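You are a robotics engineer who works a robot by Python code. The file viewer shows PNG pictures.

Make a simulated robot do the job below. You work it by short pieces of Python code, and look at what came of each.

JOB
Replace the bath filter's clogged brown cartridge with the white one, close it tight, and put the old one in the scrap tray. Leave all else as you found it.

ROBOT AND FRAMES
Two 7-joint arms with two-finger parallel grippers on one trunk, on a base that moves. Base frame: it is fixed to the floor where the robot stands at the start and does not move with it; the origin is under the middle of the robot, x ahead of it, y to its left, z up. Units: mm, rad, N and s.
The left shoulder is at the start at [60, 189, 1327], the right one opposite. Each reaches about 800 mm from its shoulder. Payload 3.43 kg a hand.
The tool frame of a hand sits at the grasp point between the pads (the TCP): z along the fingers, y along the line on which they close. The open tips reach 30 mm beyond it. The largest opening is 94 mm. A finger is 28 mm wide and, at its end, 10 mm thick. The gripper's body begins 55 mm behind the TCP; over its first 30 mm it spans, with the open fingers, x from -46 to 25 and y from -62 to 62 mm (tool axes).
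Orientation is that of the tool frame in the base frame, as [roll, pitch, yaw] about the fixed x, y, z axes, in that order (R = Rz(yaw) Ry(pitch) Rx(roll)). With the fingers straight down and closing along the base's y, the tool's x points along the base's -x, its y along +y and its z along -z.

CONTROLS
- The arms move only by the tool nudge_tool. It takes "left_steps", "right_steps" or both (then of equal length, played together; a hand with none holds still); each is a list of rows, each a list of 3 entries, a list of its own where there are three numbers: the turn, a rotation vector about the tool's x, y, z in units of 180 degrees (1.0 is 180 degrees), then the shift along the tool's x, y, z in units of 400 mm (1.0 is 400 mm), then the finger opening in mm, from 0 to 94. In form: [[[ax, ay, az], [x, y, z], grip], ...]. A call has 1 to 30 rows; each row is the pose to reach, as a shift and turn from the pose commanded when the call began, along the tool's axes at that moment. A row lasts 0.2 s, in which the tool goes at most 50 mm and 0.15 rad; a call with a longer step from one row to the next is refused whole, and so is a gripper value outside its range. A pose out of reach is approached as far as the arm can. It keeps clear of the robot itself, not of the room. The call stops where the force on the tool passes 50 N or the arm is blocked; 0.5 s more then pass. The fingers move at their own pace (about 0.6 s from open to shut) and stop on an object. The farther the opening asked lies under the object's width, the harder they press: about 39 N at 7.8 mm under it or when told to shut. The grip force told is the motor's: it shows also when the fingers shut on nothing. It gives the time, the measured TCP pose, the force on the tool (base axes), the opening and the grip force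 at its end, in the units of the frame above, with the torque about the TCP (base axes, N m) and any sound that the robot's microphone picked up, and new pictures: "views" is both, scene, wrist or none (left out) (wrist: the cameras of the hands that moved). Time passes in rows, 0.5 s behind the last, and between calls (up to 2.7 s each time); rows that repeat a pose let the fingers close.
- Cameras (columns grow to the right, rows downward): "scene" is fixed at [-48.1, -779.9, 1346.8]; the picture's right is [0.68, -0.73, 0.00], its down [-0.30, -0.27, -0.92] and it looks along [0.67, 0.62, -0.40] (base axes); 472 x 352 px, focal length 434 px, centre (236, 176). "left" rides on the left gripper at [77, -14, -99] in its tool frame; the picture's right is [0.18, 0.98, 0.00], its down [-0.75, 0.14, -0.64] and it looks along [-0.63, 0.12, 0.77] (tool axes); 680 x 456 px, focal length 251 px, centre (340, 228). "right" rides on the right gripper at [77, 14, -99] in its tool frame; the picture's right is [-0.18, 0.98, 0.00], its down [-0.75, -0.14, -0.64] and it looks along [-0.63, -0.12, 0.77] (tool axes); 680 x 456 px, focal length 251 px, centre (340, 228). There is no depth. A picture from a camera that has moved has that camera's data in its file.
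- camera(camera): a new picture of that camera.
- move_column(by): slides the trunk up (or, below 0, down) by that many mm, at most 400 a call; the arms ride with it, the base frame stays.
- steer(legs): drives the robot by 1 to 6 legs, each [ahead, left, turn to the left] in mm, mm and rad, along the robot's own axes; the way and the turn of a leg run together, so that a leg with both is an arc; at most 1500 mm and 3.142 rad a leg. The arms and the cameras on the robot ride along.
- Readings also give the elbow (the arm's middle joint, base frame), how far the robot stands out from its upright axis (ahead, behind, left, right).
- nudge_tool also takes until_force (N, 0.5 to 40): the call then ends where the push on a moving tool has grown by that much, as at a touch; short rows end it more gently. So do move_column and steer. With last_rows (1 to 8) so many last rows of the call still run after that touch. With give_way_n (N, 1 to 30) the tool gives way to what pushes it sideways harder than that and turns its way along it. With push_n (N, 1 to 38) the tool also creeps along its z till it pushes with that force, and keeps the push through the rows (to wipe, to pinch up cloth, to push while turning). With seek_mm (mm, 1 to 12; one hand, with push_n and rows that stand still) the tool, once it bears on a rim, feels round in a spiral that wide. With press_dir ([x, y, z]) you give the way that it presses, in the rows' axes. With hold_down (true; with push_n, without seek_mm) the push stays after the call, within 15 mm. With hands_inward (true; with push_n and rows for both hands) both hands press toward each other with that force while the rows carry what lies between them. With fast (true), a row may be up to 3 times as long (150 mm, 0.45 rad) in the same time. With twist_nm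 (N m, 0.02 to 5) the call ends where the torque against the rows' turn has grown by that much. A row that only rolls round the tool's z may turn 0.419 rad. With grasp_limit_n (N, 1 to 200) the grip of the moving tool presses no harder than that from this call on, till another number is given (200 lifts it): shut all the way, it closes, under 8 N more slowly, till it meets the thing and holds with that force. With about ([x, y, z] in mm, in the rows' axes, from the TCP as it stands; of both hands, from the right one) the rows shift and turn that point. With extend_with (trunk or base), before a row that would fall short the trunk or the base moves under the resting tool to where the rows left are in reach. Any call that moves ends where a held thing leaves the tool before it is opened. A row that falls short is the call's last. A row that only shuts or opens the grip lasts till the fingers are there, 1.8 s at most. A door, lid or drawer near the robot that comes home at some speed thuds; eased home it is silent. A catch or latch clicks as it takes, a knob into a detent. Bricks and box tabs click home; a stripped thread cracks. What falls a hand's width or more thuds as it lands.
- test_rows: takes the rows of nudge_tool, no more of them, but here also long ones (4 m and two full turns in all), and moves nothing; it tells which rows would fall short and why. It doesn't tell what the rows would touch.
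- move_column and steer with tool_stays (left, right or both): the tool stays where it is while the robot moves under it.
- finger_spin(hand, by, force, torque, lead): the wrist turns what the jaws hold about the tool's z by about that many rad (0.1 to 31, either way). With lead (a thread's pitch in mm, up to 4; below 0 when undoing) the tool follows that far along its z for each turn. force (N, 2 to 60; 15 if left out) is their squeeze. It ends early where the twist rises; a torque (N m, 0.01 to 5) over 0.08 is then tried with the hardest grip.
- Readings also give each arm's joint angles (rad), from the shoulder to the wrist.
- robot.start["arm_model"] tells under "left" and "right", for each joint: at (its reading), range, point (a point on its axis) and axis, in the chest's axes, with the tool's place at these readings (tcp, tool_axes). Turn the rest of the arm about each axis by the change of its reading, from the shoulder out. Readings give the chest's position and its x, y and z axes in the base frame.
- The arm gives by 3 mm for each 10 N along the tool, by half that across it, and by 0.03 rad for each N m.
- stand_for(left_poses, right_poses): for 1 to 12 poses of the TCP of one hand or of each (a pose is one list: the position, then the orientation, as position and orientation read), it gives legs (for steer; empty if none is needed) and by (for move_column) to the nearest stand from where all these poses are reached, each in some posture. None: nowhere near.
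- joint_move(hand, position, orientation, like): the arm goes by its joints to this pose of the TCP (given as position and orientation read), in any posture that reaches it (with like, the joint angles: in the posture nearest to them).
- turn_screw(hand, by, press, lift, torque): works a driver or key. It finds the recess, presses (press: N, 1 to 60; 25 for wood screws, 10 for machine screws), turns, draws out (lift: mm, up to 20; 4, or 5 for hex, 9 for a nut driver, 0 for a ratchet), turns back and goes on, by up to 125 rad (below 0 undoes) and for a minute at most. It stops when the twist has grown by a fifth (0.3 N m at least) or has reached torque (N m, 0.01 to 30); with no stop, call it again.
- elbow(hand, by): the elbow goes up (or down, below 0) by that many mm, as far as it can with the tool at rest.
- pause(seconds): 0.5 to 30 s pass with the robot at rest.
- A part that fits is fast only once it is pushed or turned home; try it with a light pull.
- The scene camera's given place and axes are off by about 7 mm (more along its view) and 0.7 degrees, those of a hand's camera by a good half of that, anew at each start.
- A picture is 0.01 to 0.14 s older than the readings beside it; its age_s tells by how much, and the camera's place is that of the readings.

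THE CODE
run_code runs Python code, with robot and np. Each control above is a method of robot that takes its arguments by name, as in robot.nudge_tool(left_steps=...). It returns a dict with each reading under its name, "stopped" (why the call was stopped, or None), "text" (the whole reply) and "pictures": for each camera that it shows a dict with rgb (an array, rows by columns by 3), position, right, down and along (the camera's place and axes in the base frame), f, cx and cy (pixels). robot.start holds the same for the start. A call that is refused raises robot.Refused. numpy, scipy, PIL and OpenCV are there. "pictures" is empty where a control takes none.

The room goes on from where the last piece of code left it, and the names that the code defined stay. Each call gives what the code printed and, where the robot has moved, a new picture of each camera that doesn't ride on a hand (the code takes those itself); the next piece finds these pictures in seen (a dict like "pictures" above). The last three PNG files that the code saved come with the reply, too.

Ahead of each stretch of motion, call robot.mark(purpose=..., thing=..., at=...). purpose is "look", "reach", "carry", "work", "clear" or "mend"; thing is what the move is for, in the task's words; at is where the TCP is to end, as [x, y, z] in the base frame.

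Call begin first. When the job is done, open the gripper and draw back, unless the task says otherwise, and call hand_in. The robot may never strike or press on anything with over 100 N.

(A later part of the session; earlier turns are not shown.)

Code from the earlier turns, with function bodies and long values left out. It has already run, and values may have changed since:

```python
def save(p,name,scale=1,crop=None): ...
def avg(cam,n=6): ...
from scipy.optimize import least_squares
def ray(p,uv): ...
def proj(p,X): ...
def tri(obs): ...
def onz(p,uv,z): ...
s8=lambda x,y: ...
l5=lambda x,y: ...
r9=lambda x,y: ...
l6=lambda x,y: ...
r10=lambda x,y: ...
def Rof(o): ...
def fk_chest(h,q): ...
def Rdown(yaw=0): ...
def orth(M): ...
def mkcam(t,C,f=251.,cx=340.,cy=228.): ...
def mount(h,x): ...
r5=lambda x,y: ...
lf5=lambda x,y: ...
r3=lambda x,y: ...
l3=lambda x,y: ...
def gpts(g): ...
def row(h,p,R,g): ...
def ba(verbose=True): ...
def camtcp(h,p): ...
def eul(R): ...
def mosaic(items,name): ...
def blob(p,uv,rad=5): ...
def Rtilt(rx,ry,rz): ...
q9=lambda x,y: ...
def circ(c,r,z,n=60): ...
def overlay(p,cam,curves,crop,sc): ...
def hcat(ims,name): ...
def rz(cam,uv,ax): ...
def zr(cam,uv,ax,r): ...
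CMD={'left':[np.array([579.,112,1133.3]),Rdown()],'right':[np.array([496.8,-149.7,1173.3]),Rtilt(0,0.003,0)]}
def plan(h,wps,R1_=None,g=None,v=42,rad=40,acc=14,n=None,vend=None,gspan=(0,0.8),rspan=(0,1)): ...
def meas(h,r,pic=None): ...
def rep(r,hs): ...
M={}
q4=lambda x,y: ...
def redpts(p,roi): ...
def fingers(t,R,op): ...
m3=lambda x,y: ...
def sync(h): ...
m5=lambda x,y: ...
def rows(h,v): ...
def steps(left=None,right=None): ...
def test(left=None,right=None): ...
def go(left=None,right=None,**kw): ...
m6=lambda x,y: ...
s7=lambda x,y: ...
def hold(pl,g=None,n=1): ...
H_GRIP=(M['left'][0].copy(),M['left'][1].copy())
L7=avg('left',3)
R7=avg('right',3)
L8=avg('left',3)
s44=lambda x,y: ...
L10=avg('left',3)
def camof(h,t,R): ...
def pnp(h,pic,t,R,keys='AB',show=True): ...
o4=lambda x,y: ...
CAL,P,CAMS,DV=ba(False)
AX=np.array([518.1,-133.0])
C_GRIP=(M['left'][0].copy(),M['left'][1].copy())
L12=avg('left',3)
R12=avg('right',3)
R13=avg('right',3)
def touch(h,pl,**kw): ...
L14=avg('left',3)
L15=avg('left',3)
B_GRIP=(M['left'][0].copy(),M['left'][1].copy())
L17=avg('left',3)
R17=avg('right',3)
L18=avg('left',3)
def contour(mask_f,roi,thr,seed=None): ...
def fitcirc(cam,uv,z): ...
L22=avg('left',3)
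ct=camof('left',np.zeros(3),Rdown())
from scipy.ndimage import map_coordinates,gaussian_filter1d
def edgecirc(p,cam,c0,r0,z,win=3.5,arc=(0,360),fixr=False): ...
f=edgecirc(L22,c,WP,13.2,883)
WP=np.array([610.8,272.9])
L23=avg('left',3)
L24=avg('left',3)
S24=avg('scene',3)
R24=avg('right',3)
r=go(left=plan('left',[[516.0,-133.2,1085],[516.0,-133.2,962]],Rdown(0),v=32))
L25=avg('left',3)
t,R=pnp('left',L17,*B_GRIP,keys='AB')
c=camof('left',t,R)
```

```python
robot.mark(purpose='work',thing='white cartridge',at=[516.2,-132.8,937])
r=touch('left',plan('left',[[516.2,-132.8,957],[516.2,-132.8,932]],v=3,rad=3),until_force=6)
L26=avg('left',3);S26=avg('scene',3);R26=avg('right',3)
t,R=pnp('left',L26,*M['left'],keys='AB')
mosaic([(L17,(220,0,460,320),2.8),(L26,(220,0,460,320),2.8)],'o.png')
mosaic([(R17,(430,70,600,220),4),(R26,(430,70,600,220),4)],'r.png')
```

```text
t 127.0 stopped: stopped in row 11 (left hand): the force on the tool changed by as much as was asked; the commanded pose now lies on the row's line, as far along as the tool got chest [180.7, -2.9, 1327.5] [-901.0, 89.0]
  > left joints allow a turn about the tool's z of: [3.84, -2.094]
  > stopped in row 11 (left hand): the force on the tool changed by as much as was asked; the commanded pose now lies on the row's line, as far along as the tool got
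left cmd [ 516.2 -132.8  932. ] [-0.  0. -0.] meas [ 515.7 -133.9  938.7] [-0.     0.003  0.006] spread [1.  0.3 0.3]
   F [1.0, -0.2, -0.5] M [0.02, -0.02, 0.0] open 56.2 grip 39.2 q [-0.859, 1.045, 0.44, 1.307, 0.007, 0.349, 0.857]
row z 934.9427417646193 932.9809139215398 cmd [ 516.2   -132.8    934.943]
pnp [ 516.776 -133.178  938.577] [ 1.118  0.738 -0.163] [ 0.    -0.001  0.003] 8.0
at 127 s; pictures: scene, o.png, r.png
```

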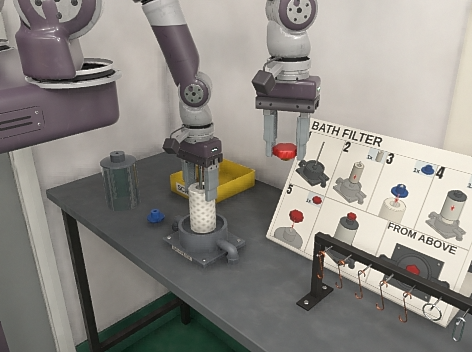

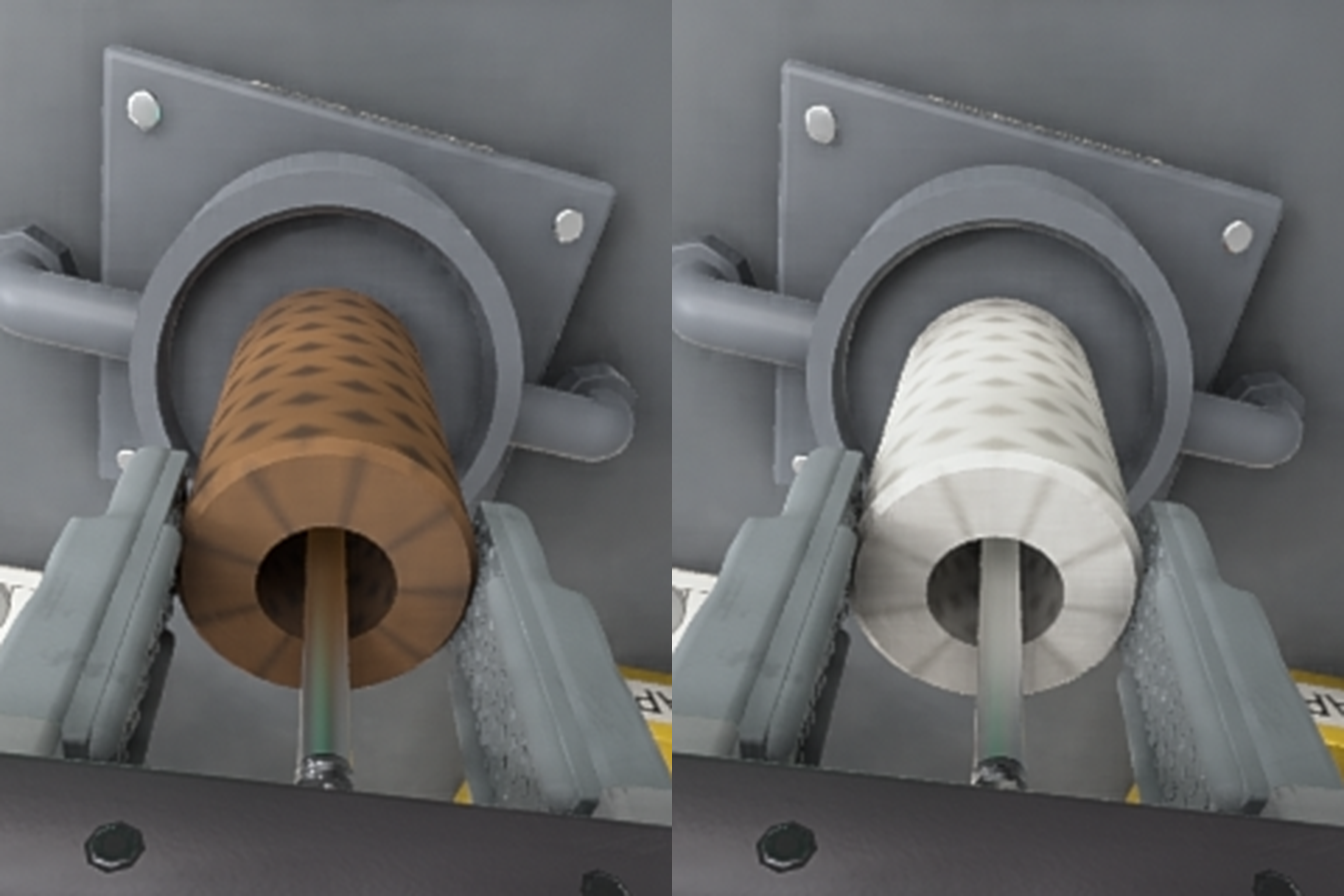

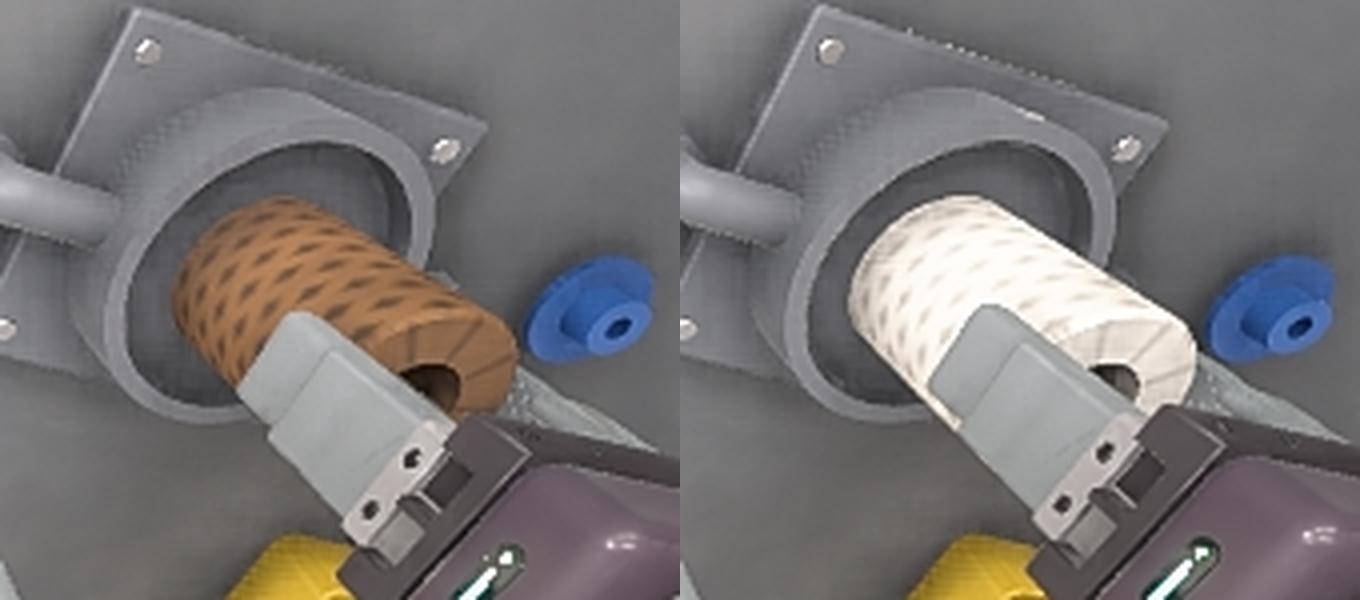

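```python
CMD['left']=[np.array([516.2,-133.3,938.5]),Rtilt(0,0.0015,0.004)]
robot.mark(purpose='clear',thing='white cartridge',at=[516.2,-133.3,938])
r=go(left=[(CMD['left'][0]-[0,0,0.6],CMD['left'][1],72)])
CP=np.array([508.8,37.4])
robot.mark(purpose='reach',thing='blue cap',at=[*CP,822.5])
pl=plan('left',[[516.2,-133.3,1055],[*CP,1055],[*CP,848]],Rdown(0),g=40,rad=[32,90],gspan=(0.4,0.8),v=46)
if test(pl): r=go(left=pl)
L27=avg('left',3);S27=avg('scene',3);R27=avg('right',3)
c=camof('left',*M['left'])
for z in (-13.5,-14.5): print('cap in hand',edgecirc(L14,ct,[0,0],4.7,z,win=2.5),edgecirc(L15,ct,[0,0],4.7,z,win=2.5),edgecirc(L15,ct,[0,0],10.7,z,win=2),edgecirc(L15,ct,[0,0],22,z-21,win=2,arc=(110,260)))
f=edgecirc(L27,c,CP,4.7,808.3,win=2.5);print(f,f[0][:2]-M['left'][0][:2]);print(edgecirc(L27,c,CP,22,787.3,win=2,arc=(110,260)))
hcat([overlay(L27,c,[circ(f[0],f[0][2],808.3,16),circ(f[0],22,787.3)],(240,80,440,280),3.5),overlay(S27,CAMS['S'],[],(90,100,250,260),4.4)],'o.png')
```

```text
t 127.7 stopped: None chest [180.5, -2.8, 1327.5] [-901.0, 89.0]
  > left joints allow a turn about the tool's z of: [3.84, -2.094]
left cmd [ 516.2 -133.3  937.9] [-0.     0.001  0.004] meas [ 516.3 -133.4  938.2] [-0.     0.003  0.005] spread [0.6 0.4 0.5]
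   F [0.2, 0.2, -0.4] M [-0.01, 0.0, 0.01] open 72.1 grip 0.1 q [-0.857, 1.049, 0.44, 1.306, 0.005, 0.347, 0.857]
every row is in reach
t 130.4 stopped: None chest [180.4, -1.7, 1329.3] [-901.0, 89.0]
  > left joints allow a turn about the tool's z of: [6.283, -5.236]
left cmd [508.8  37.4 848. ] [0. 0. 0.] meas [508.2  37.7 849. ] [-0.001 -0.002 -0.002] spread [1.1 0.8 0.2]
   F [0.9, 0.1, 0.2] M [0.01, -0.01, 0.01] open 40.1 grip 0.0 q [-0.51, 1.148, 0.641, 1.426, -0.005, -0.077, 0.513]
cap in hand (array([-1.368, -0.291,  4.442]), 0.04) (array([-0.969, -0.732,  4.448]), 0.04) (array([-1.008, -0.721, 10.994]), 0.1) (array([-0.526, -0.78 , 21.938]), 0.07)
cap in hand (array([-0.687, -0.176,  4.482]), 0.04) (array([-0.283, -0.624,  4.489]), 0.04) (array([-0.32 , -0.607, 11.093]), 0.1) (array([ 0.047, -0.687, 22.097]), 0.07)
(array([508.436,  37.064,   4.447]), 0.04) [ 0.213 -0.591]
(array([508.999,  37.038,  22.258]), 0.07)
at 130 s; pictures: scene, o.png
```

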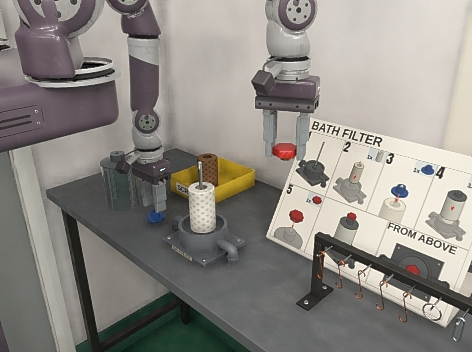

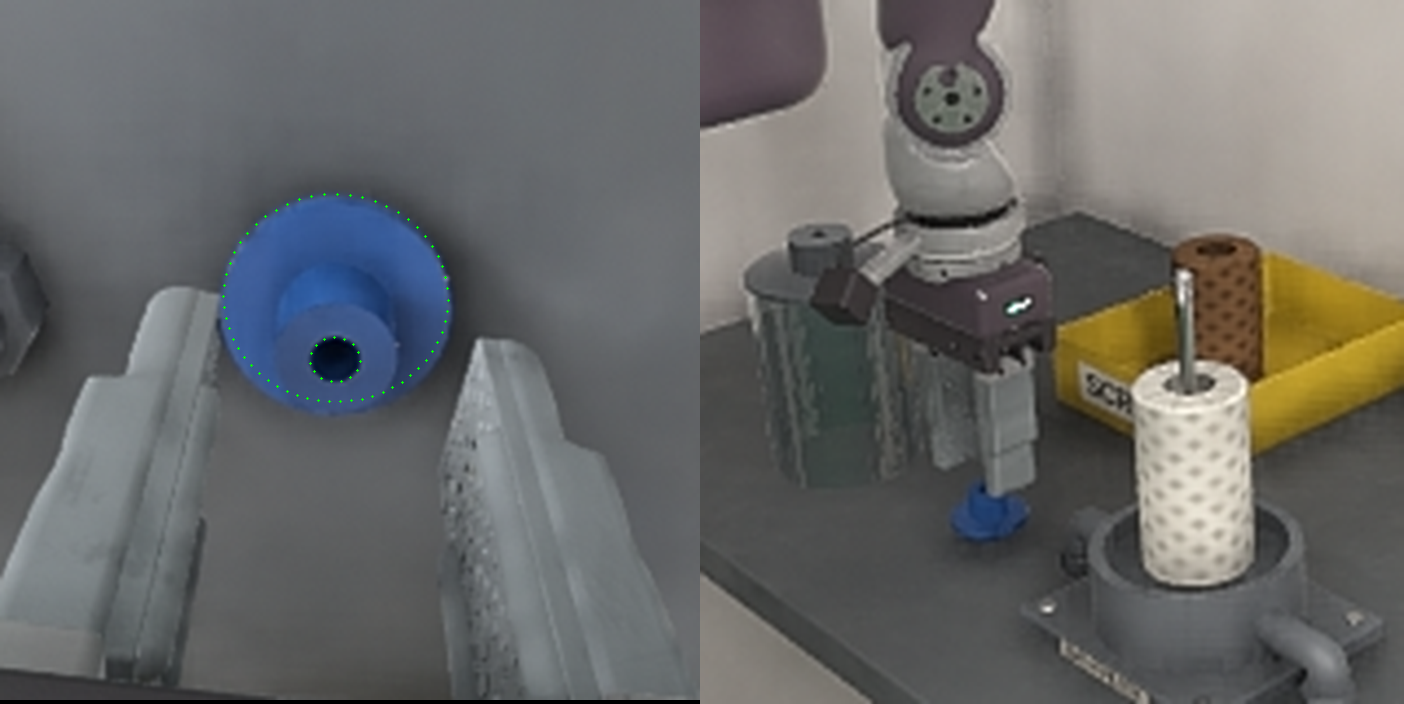

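```python
CMD['left']=[np.array([508.4,37.6,848.6]),Rtilt(-0.0005,-0.001,-0.001)]
r=go(left=hold(hold(plan('left',[[508.8,37.2,823]],Rdown(0),g=30)),0))
L28=avg('left',3);print(edgecirc(L28,ct,[0,0],4.5,-14.5,win=2.5),edgecirc(L28,ct,[0,0],22,-35.5,win=2,arc=(150,220),fixr=True),edgecirc(L14,ct,[0,0],22,-35.5,win=2,arc=(150,220),fixr=True))
if r['stopped'] is None and 18<r['left_opening']<24:
    robot.mark(purpose='carry',thing='blue cap',at=[*AX,962])
    pl=plan('left',[[508.8,37.2,1058],[*AX,1058],[*AX,1035]],rad=[90,20],v=46)
    if test(pl): r=go(left=pl)
L29=avg('left',4);S29=avg('scene',4);R29=avg('right',4)
for nm_,pic,pose in (('now',L29,M['left']),('on rod',L12,C_GRIP)):
    t,R=pnp('left',pic,*pose,keys='ABC');c=camof('left',t,R)
    print(nm_,edgecirc(pic,c,AX,4.5,t[2]-14.5,win=2.5),'ring',edgecirc(pic,c,AX,48.4,836,win=2.5,arc=(80,290)))
mosaic([(S29,(170,110,230,200),9),(L29,(240,30,440,300),3.2)],'o.png');mosaic([(R13,(520,150,640,260),6),(R29,(520,150,640,260),6)],'r.png')
```

```text
t 131.7 stopped: None chest [180.4, -1.6, 1329.2] [-901.0, 89.0]
  > left_mean force: [0.03, 0.08, -0.25]
  > right_mean force: [-0.05, -0.39, -0.11]
  > left joints allow a turn about the tool's z of: [6.283, -5.236]
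left cmd [508.8  37.2 823. ] [0. 0. 0.] meas [508.8  36.9 823.8] [ 0.002  0.    -0.001] spread [0.6 0.  0.2]
   F [0.2, -0.1, 0.1] M [0.01, -0.01, 0.0] open 20.7 grip 38.9 q [-0.511, 1.246, 0.621, 1.34, 0.002, -0.066, 0.508]
(array([-0.877, -0.231,  4.43 ]), 0.04) (array([-0.326, -0.381, 22.   ]), 0.04) (array([-0.378, -0.251, 22.   ]), 0.04)
every row is in reach
t 134.5 stopped: None chest [180.5, -2.5, 1327.9] [-901.0, 89.0]
  > left joints allow a turn about the tool's z of: [3.84, -2.094]
left cmd [ 518.1 -133.  1035. ] [0. 0. 0.] meas [ 518.6 -133.  1034.1] [ 0.002  0.001 -0.002] spread [1.  0.3 0.3]
   F [0.0, -0.9, -0.1] M [-0.04, 0.02, -0.01] open 20.7 grip 38.6 q [-0.855, 0.719, 0.55, 1.381, 0.0, 0.492, 0.852]
pnp [ 519.452 -132.817 1034.328] [0.838 0.152 0.232] [ 0.    -0.001 -0.   ] 1.7
now (array([ 518.539, -132.979,    4.468]), 0.04) ring (array([ 518.048, -132.762,   48.544]), 0.08)
pnp [ 519.305 -133.334  961.501] [ 0.147  0.158 -0.032] [-0.    -0.     0.002] 3.9
on rod (array([ 519.913, -132.585,    4.199]), 0.36) ring (array([ 517.974, -132.854,   48.581]), 0.04)
at 135 s; pictures: scene, o.png, r.png
```

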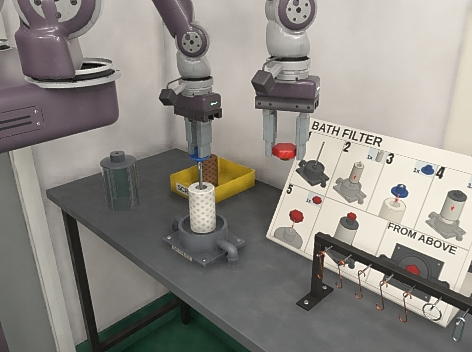

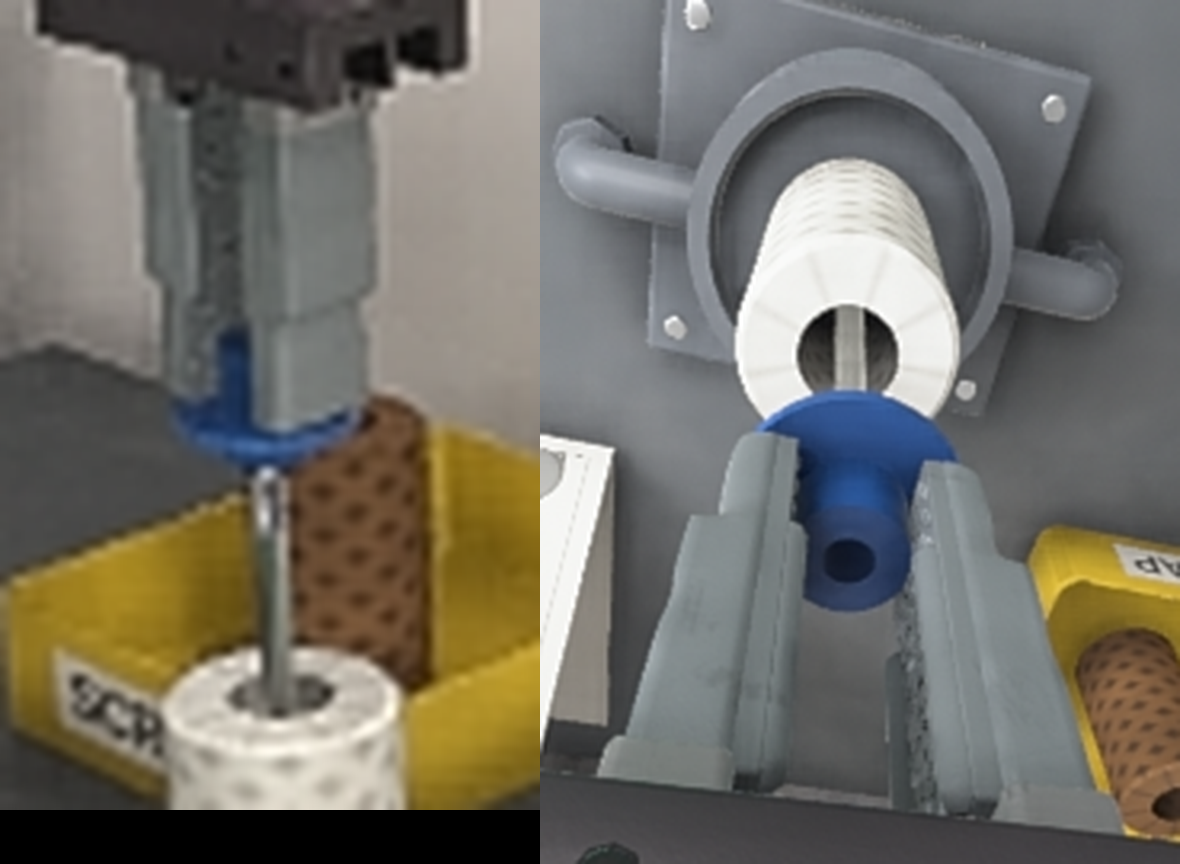

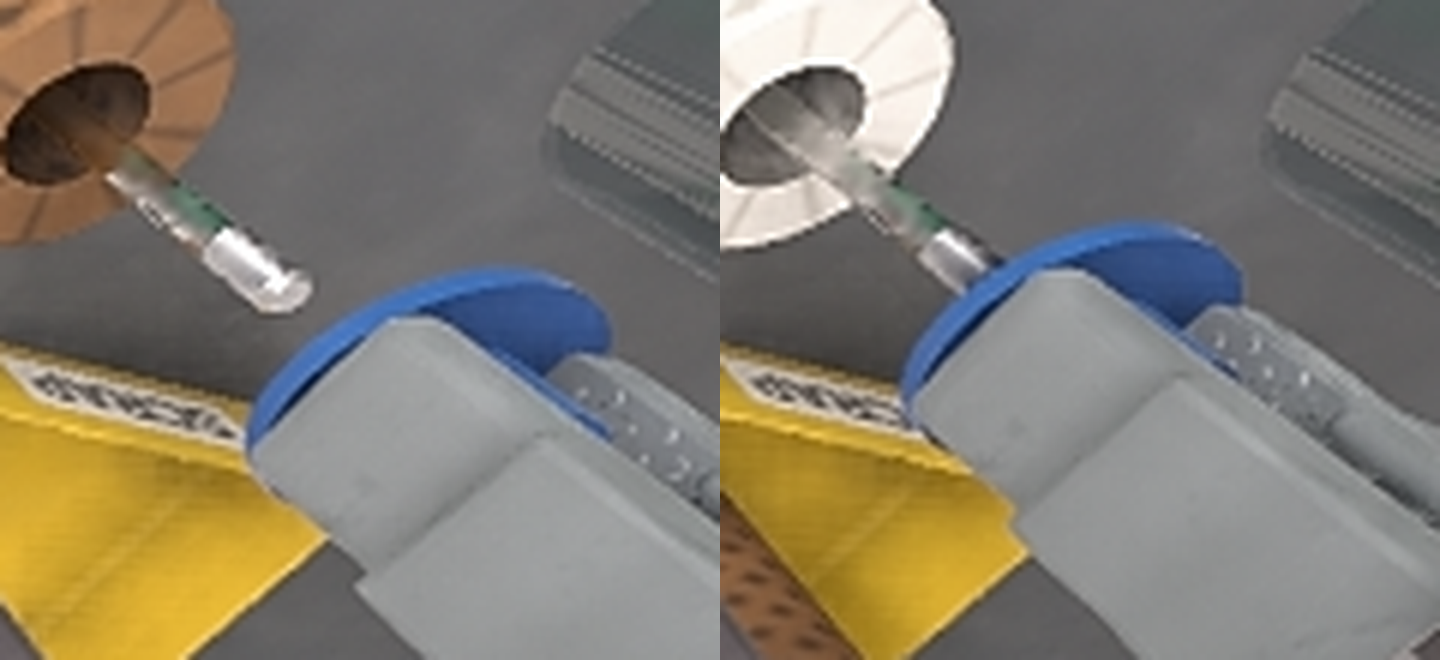

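```python
robot.mark(purpose='work',thing='blue cap',at=[*AX,962])
xy=CMD['left'][0][:2]+[-0.3,-0.3]
zs=[1033.5,1031.5,1029.5,1027.5,1025.5,1023,1020]+list(np.arange(1015,974,-5))+[971.5,968.5,966,964,962,960,958,956.5]
r=touch('left',[(np.array([*xy,z]),Rdown(0),0) for z in zs],until_force=5)
L30=avg('left',3);S30=avg('scene',4);R30=avg('right',3)
t,R=pnp('left',L30,*M['left'],keys='ABC')
mosaic([(L12,(240,30,440,340),3),(L30,(240,30,440,340),3)],'o.png');mosaic([(R12,(460,100,600,240),5),(R30,(460,100,600,240),5)],'r.png')
```

```text
t 139.6 stopped: stopped in row 23 (left hand): the force on the tool changed by as much as was asked; the commanded pose now lies on the row's line, as far along as the tool got chest [180.6, -2.9, 1327.9] [-901.0, 89.0]
  > left joints allow a turn about the tool's z of: [3.84, -2.094]
  > stopped in row 23 (left hand): the force on the tool changed by as much as was asked; the commanded pose now lies on the row's line, as far along as the tool got
left cmd [ 517.8 -133.3  956.5] [-0.  0.  0.] meas [ 518.1 -133.9  961.9] [ 0.002  0.001 -0.002] spread [0.6 0.2 0.1]
   F [0.2, 0.7, -0.9] M [-0.01, -0.02, 0.0] open 20.7 grip 39.3 q [-0.855, 0.922, 0.567, 1.251, 0.0, 0.401, 0.853]
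row z 960.0 958.0 cmd [ 517.8 -133.3  960. ]
pnp [ 518.727 -133.586  962.209] [0.621 0.322 0.279] [-0.    -0.001  0.002] 2.7
at 140 s; pictures: scene, o.png, r.png
```

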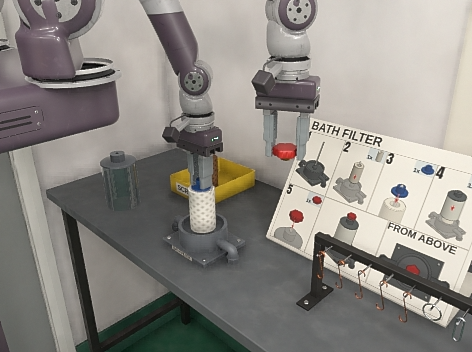

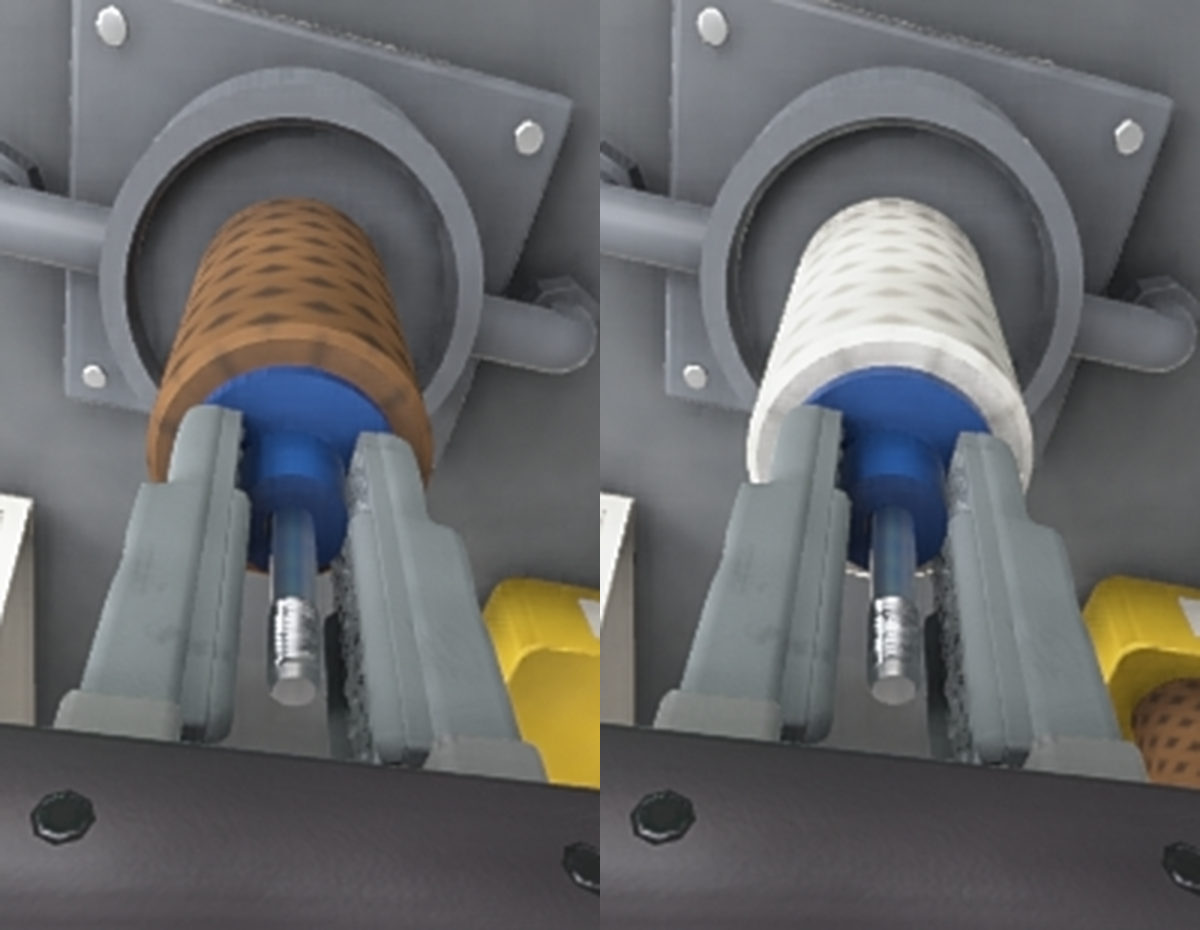

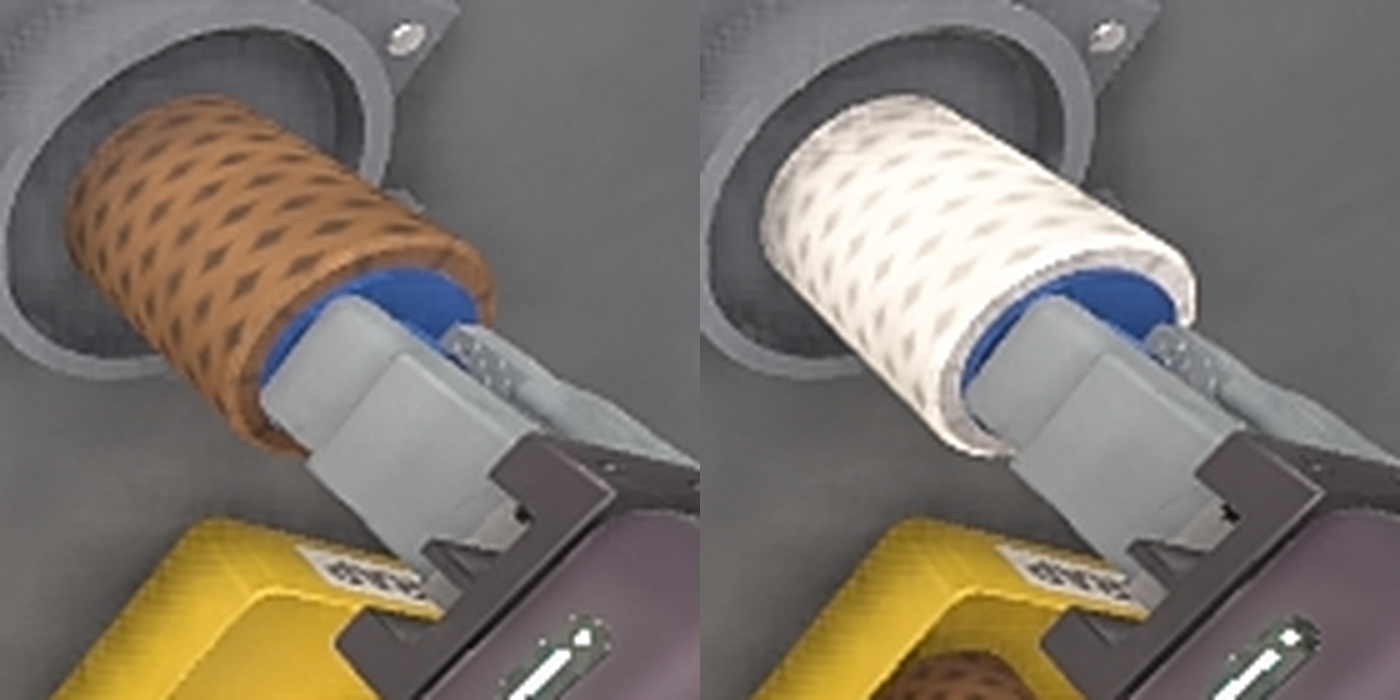

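```python
CMD['left']=[np.array([518.2,-133.6,961.9]),Rtilt(0.0015,0.0005,-0.001)]
robot.mark(purpose='clear',thing='blue cap',at=[518.2,-133.6,961.5])
r=go(left=[(CMD['left'][0]-[0,0,0.5],CMD['left'][1],42)])
HP=np.array([505.5,180])
robot.mark(purpose='reach',thing='clear housing of the bath filter',at=[*HP,942])
pl=plan('left',[[518.2,-133.6,1052],[*HP,1030],[*HP,972]],Rdown(0),g=56,rad=[30,50],gspan=(0,0.3),v=46)
if test(pl): r=go(left=pl)
L31=avg('left',3);S31=avg('scene',3);R31=avg('right',3)
c=camof('left',*M['left'])
for z in (-10,-12,-14): print('housing in hand',edgecirc(L8,ct,[2,0],4.5,z,win=2.5),edgecirc(L10,ct,[2,0],19,z,win=2.5),edgecirc(L8,ct,[2,0],47,z-23,win=3,arc=(120,250)))
f=edgecirc(L31,c,HP,4.5,930,win=3);print(f,f[0][:2]-M['left'][0][:2])
hcat([overlay(L31,c,[circ(f[0],f[0][2],930,16),circ(f[0],47,907)],(240,40,440,280),3),overlay(S31,CAMS['S'],[],(90,100,250,260),4.4)],'o.png')
```

```text
t 140.2 stopped: None chest [180.6, -2.8, 1327.9] [-901.0, 89.0]
  > left joints allow a turn about the tool's z of: [3.84, -2.094]
left cmd [ 518.2 -133.6  961.4] [ 0.002  0.    -0.001] meas [ 518.6 -134.3  961.3] [ 0.003  0.002 -0.002] spread [0.7 0.1 0.1]
   F [0.4, -0.2, -0.5] M [-0.03, 0.02, -0.02] open 41.8 grip 0.1 q [-0.855, 0.927, 0.565, 1.246, 0.0, 0.405, 0.852]
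every row is in reach
t 143.0 stopped: None chest [180.5, -0.9, 1328.0] [-901.0, 89.0]
  > left joints allow a turn about the tool's z of: [5.76, -5.76]
left cmd [505.5 180.  972. ] [-0.  0.  0.] meas [505.5 180.8 971.7] [ 0.001  0.    -0.002] spread [0.7 0.2 0.2]
   F [-0.6, 0.2, 1.0] M [-0.01, 0.0, -0.02] open 55.7 grip 0.1 q [-0.028, 0.429, 1.091, 1.602, 0.021, 0.019, 0.005]
housing in hand (array([ 0.679, -0.39 ,  4.441]), 0.04) (array([ 0.666,  0.228, 18.743]), 0.07) (array([ 1.501, -0.123, 47.059]), 0.1)
housing in hand (array([ 2.124, -0.154,  4.524]), 0.04) (array([ 2.108,  0.472, 19.087]), 0.08) (array([ 2.715,  0.069, 47.779]), 0.1)
housing in hand (array([3.569, 0.083, 4.606]), 0.04) (array([ 3.555,  0.719, 19.437]), 0.08) (array([ 3.932,  0.28 , 48.511]), 0.11)
(array([505.463, 179.948,   4.478]), 0.04) [-0.031 -0.845]
at 143 s; pictures: scene, o.png
```

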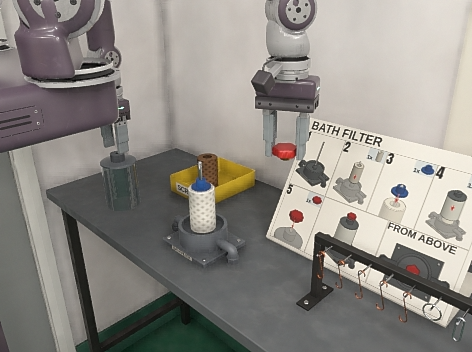

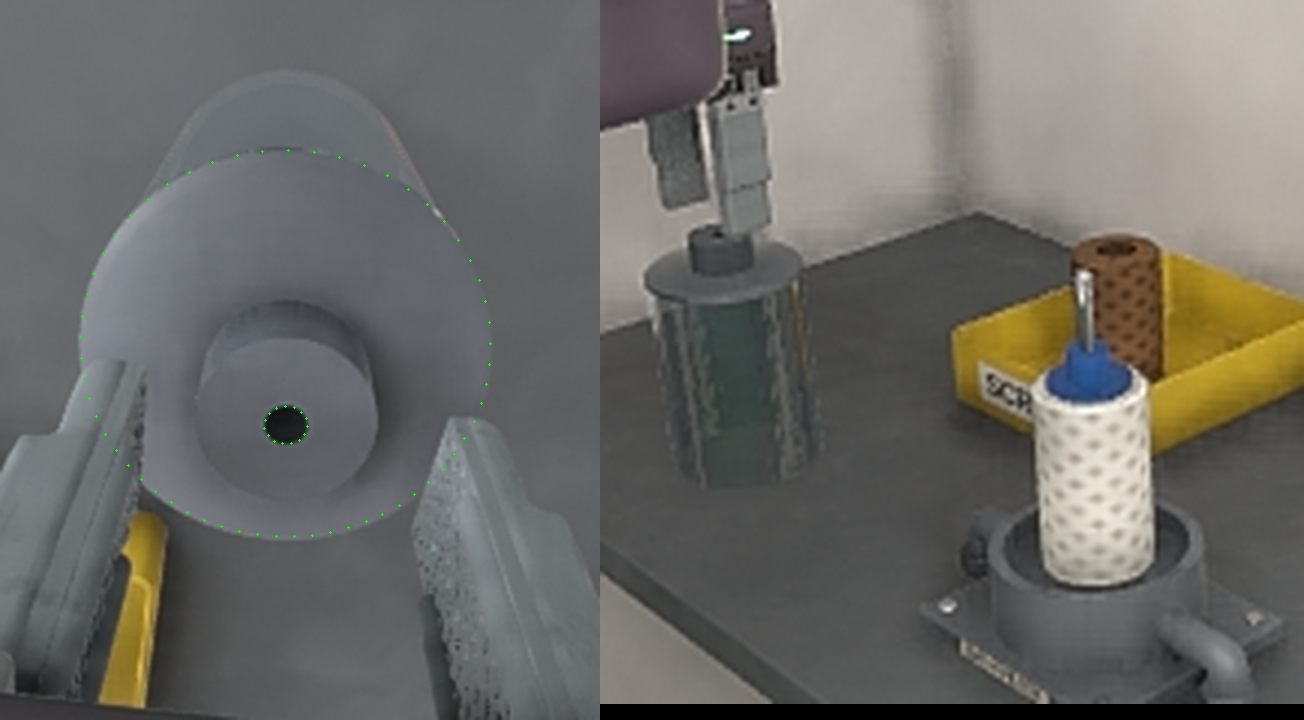

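```python
CMD['left']=[np.array([505.5,180.6,971.8]),Rtilt(0.0005,0,-0.001)]
r=go(left=hold(hold(plan('left',[[505.0,180,942]],Rdown(0),g=48)),0))
L32=avg('left',3);f=edgecirc(L32,ct,[1,0],4.5,-11.7,win=2.5);print(f,edgecirc(L8,ct,[2,0],4.5,-11.7,win=2.5))
off=f[0][:2]
if r['stopped'] is None and 34<r['left_opening']<40 and np.linalg.norm(off)<4:
    T=np.array([517.8,-133.4])-off
    robot.mark(purpose='carry',thing='clear housing of the bath filter',at=[*T,987.5])
    pl=plan('left',[[505,180,1080],[511,30,1185],[*T,1185],[*T,1034]],rad=[80,70,30],v=42)
    if test(pl): r=go(left=pl)
L33=avg('left',4);S33=avg('scene',4);R33=avg('right',4)
for nm_,pic,pose in (('now',L33,M['left']),('on rod',L7,H_GRIP)):
    t,R=pnp('left',pic,*pose,keys='AB');c=camof('left',t,R)
    print(nm_,edgecirc(pic,c,AX,4.5,t[2]-11.7,win=2.5),'lid',edgecirc(pic,c,AX,47.4,t[2]-34,win=3,arc=(100,270),fixr=True),'ring',edgecirc(pic,c,AX,48.5,836,win=2.5,arc=(130,240),fixr=True))
mosaic([(L7,(220,0,460,320),2.8),(L33,(220,0,460,320),2.8)],'o.png');mosaic([(S33,(160,100,250,260),5),(R33,(410,60,660,260),4)],'r.png')
```

```text
t 144.8 stopped: None chest [181.4, -1.5, 1327.9] [-901.0, 89.0]
  > left_mean force: [0.24, 0.24, 1.2]
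  > right_mean force: [0.03, -0.12, -0.37]
  > left joints allow a turn about the tool's z of: [5.76, -5.76]
left cmd [505. 180. 942.] [ 0.  0. -0.] meas [506.3 180.2 942.5] [ 0.001  0.001 -0.005] spread [0.5 0.8 0.3]
   F [-0.3, -0.2, 1.6] M [0.16, 0.01, -0.02] open 37.3 grip 39.1 q [-0.03, 0.501, 1.164, 1.473, 0.002, 0.003, 0.023]
(array([-0.786, -0.194,  4.486]), 0.04) (array([ 1.909, -0.189,  4.511]), 0.04)
every row is in reach
t 148.6 stopped: None chest [180.5, -2.5, 1328.6] [-900.0, 90.0]
  > left joints allow a turn about the tool's z of: [3.84, -2.094]
left cmd [ 518.586 -133.206 1034.   ] [ 0.  0. -0.] meas [ 518.6 -134.6 1034.5] [ 0.002  0.001 -0.003] spread [0.4 0.3 0.7]
   F [0.7, 0.7, -3.0] M [0.02, 0.0, 0.03] open 37.3 grip 39.3 q [-0.855, 0.717, 0.557, 1.37, -0.002, 0.497, 0.853]
pnp [ 519.401 -133.98  1034.605] [0.801 0.63  0.068] [ 0.001 -0.001  0.002] 7.0
now (array([ 518.695, -134.127,    4.512]), 0.04) lid (array([ 519.333, -134.168,   47.4  ]), 0.18) ring (array([ 518.123, -132.929,   48.5  ]), 0.04)
pnp [ 516.432 -131.858  987.046] [ 0.766  0.066 -0.41 ] [-0.    -0.001  0.002] 5.7
on rod (array([ 517.902, -132.093,    4.315]), 0.24) lid (array([ 518.635, -132.063,   47.4  ]), 0.08) ring (array([ 518.382, -132.608,   48.5  ]), 0.04)
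at 149 s; pictures: scene, o.png, r.png
```

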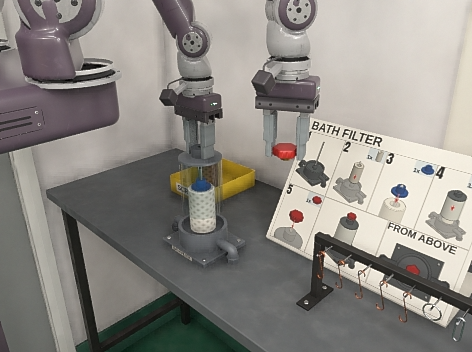

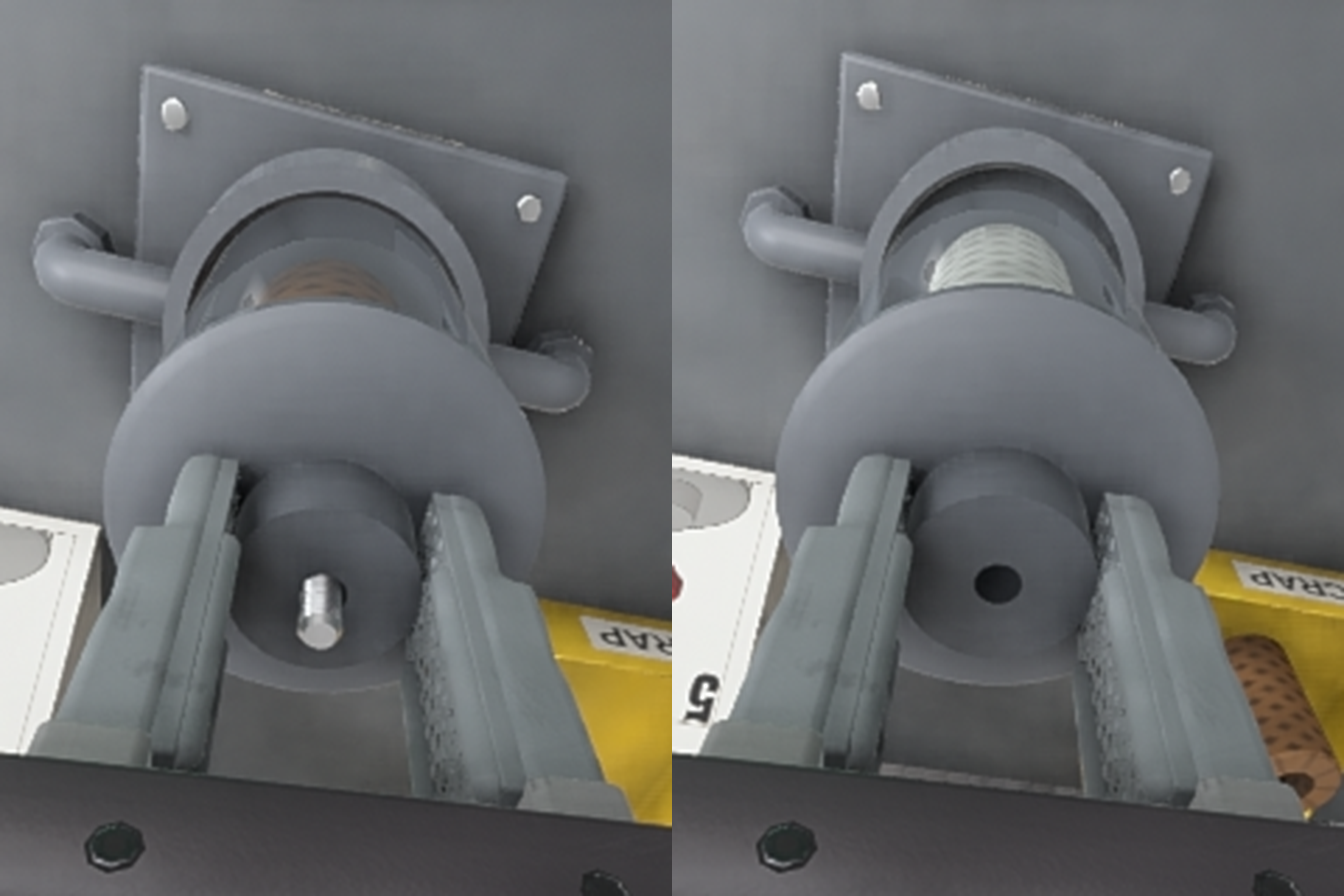

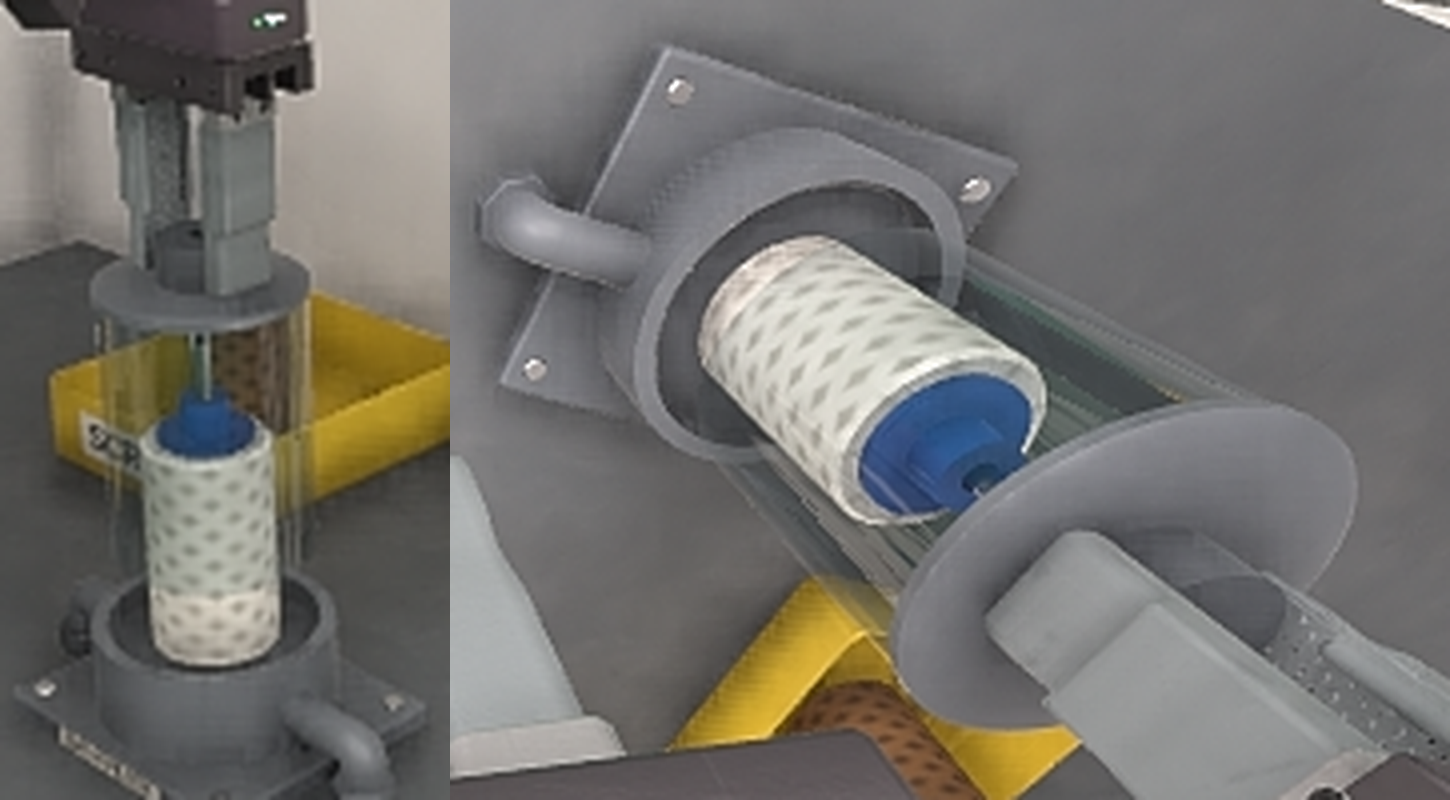

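```python
xy=CMD['left'][0][:2]+[-0.5,1.2]
robot.mark(purpose='work',thing='clear housing of the bath filter',at=[*xy,987.5])
zs=[1033,1031,1029,1027,1025,1023,1020,1016,1012,1008,1005,1002,999.5,997,994.5,992,990,988,986,984,982]
r=touch('left',[(np.array([*xy,z]),Rdown(0),0) for z in zs],until_force=9)
L34=avg('left',3);S34=avg('scene',4);R34=avg('right',3)
t,R=pnp('left',L34,*M['left'],keys='AB')
mosaic([(L7,(220,0,460,320),2.8),(L34,(220,0,460,320),2.8)],'o.png');mosaic([(R7,(430,70,620,240),3.7),(R34,(430,70,620,240),3.7)],'r.png')
```

```text
t 153.4 stopped: stopped in row 21 (left hand): the force on the tool changed by as much as was asked; the commanded pose now lies on the row's line, as far along as the tool got chest [180.3, -2.5, 1328.5] [-900.0, 90.0]
  > left joints allow a turn about the tool's z of: [3.84, -2.094]
  > stopped in row 21 (left hand): the force on the tool changed by as much as was asked; the commanded pose now lies on the row's line, as far along as the tool got
left cmd [ 518.086 -132.006  982.   ] [-0.  0.  0.] meas [ 517.9 -133.2  987.5] [ 0.001  0.    -0.002] spread [0.2 0.6 0.9]
   F [0.4, -0.5, -2.0] M [-0.02, 0.0, -0.01] open 37.3 grip 39.0 q [-0.853, 0.838, 0.576, 1.299, 0.0, 0.428, 0.852]
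row z 984.0 982.0 cmd [ 518.086 -132.006  984.   ]
pnp [ 518.881 -132.355  987.529] [0.99  0.838 0.052] [ 0.001 -0.001  0.001] 2.8
at 153 s; pictures: scene, o.png, r.png
```

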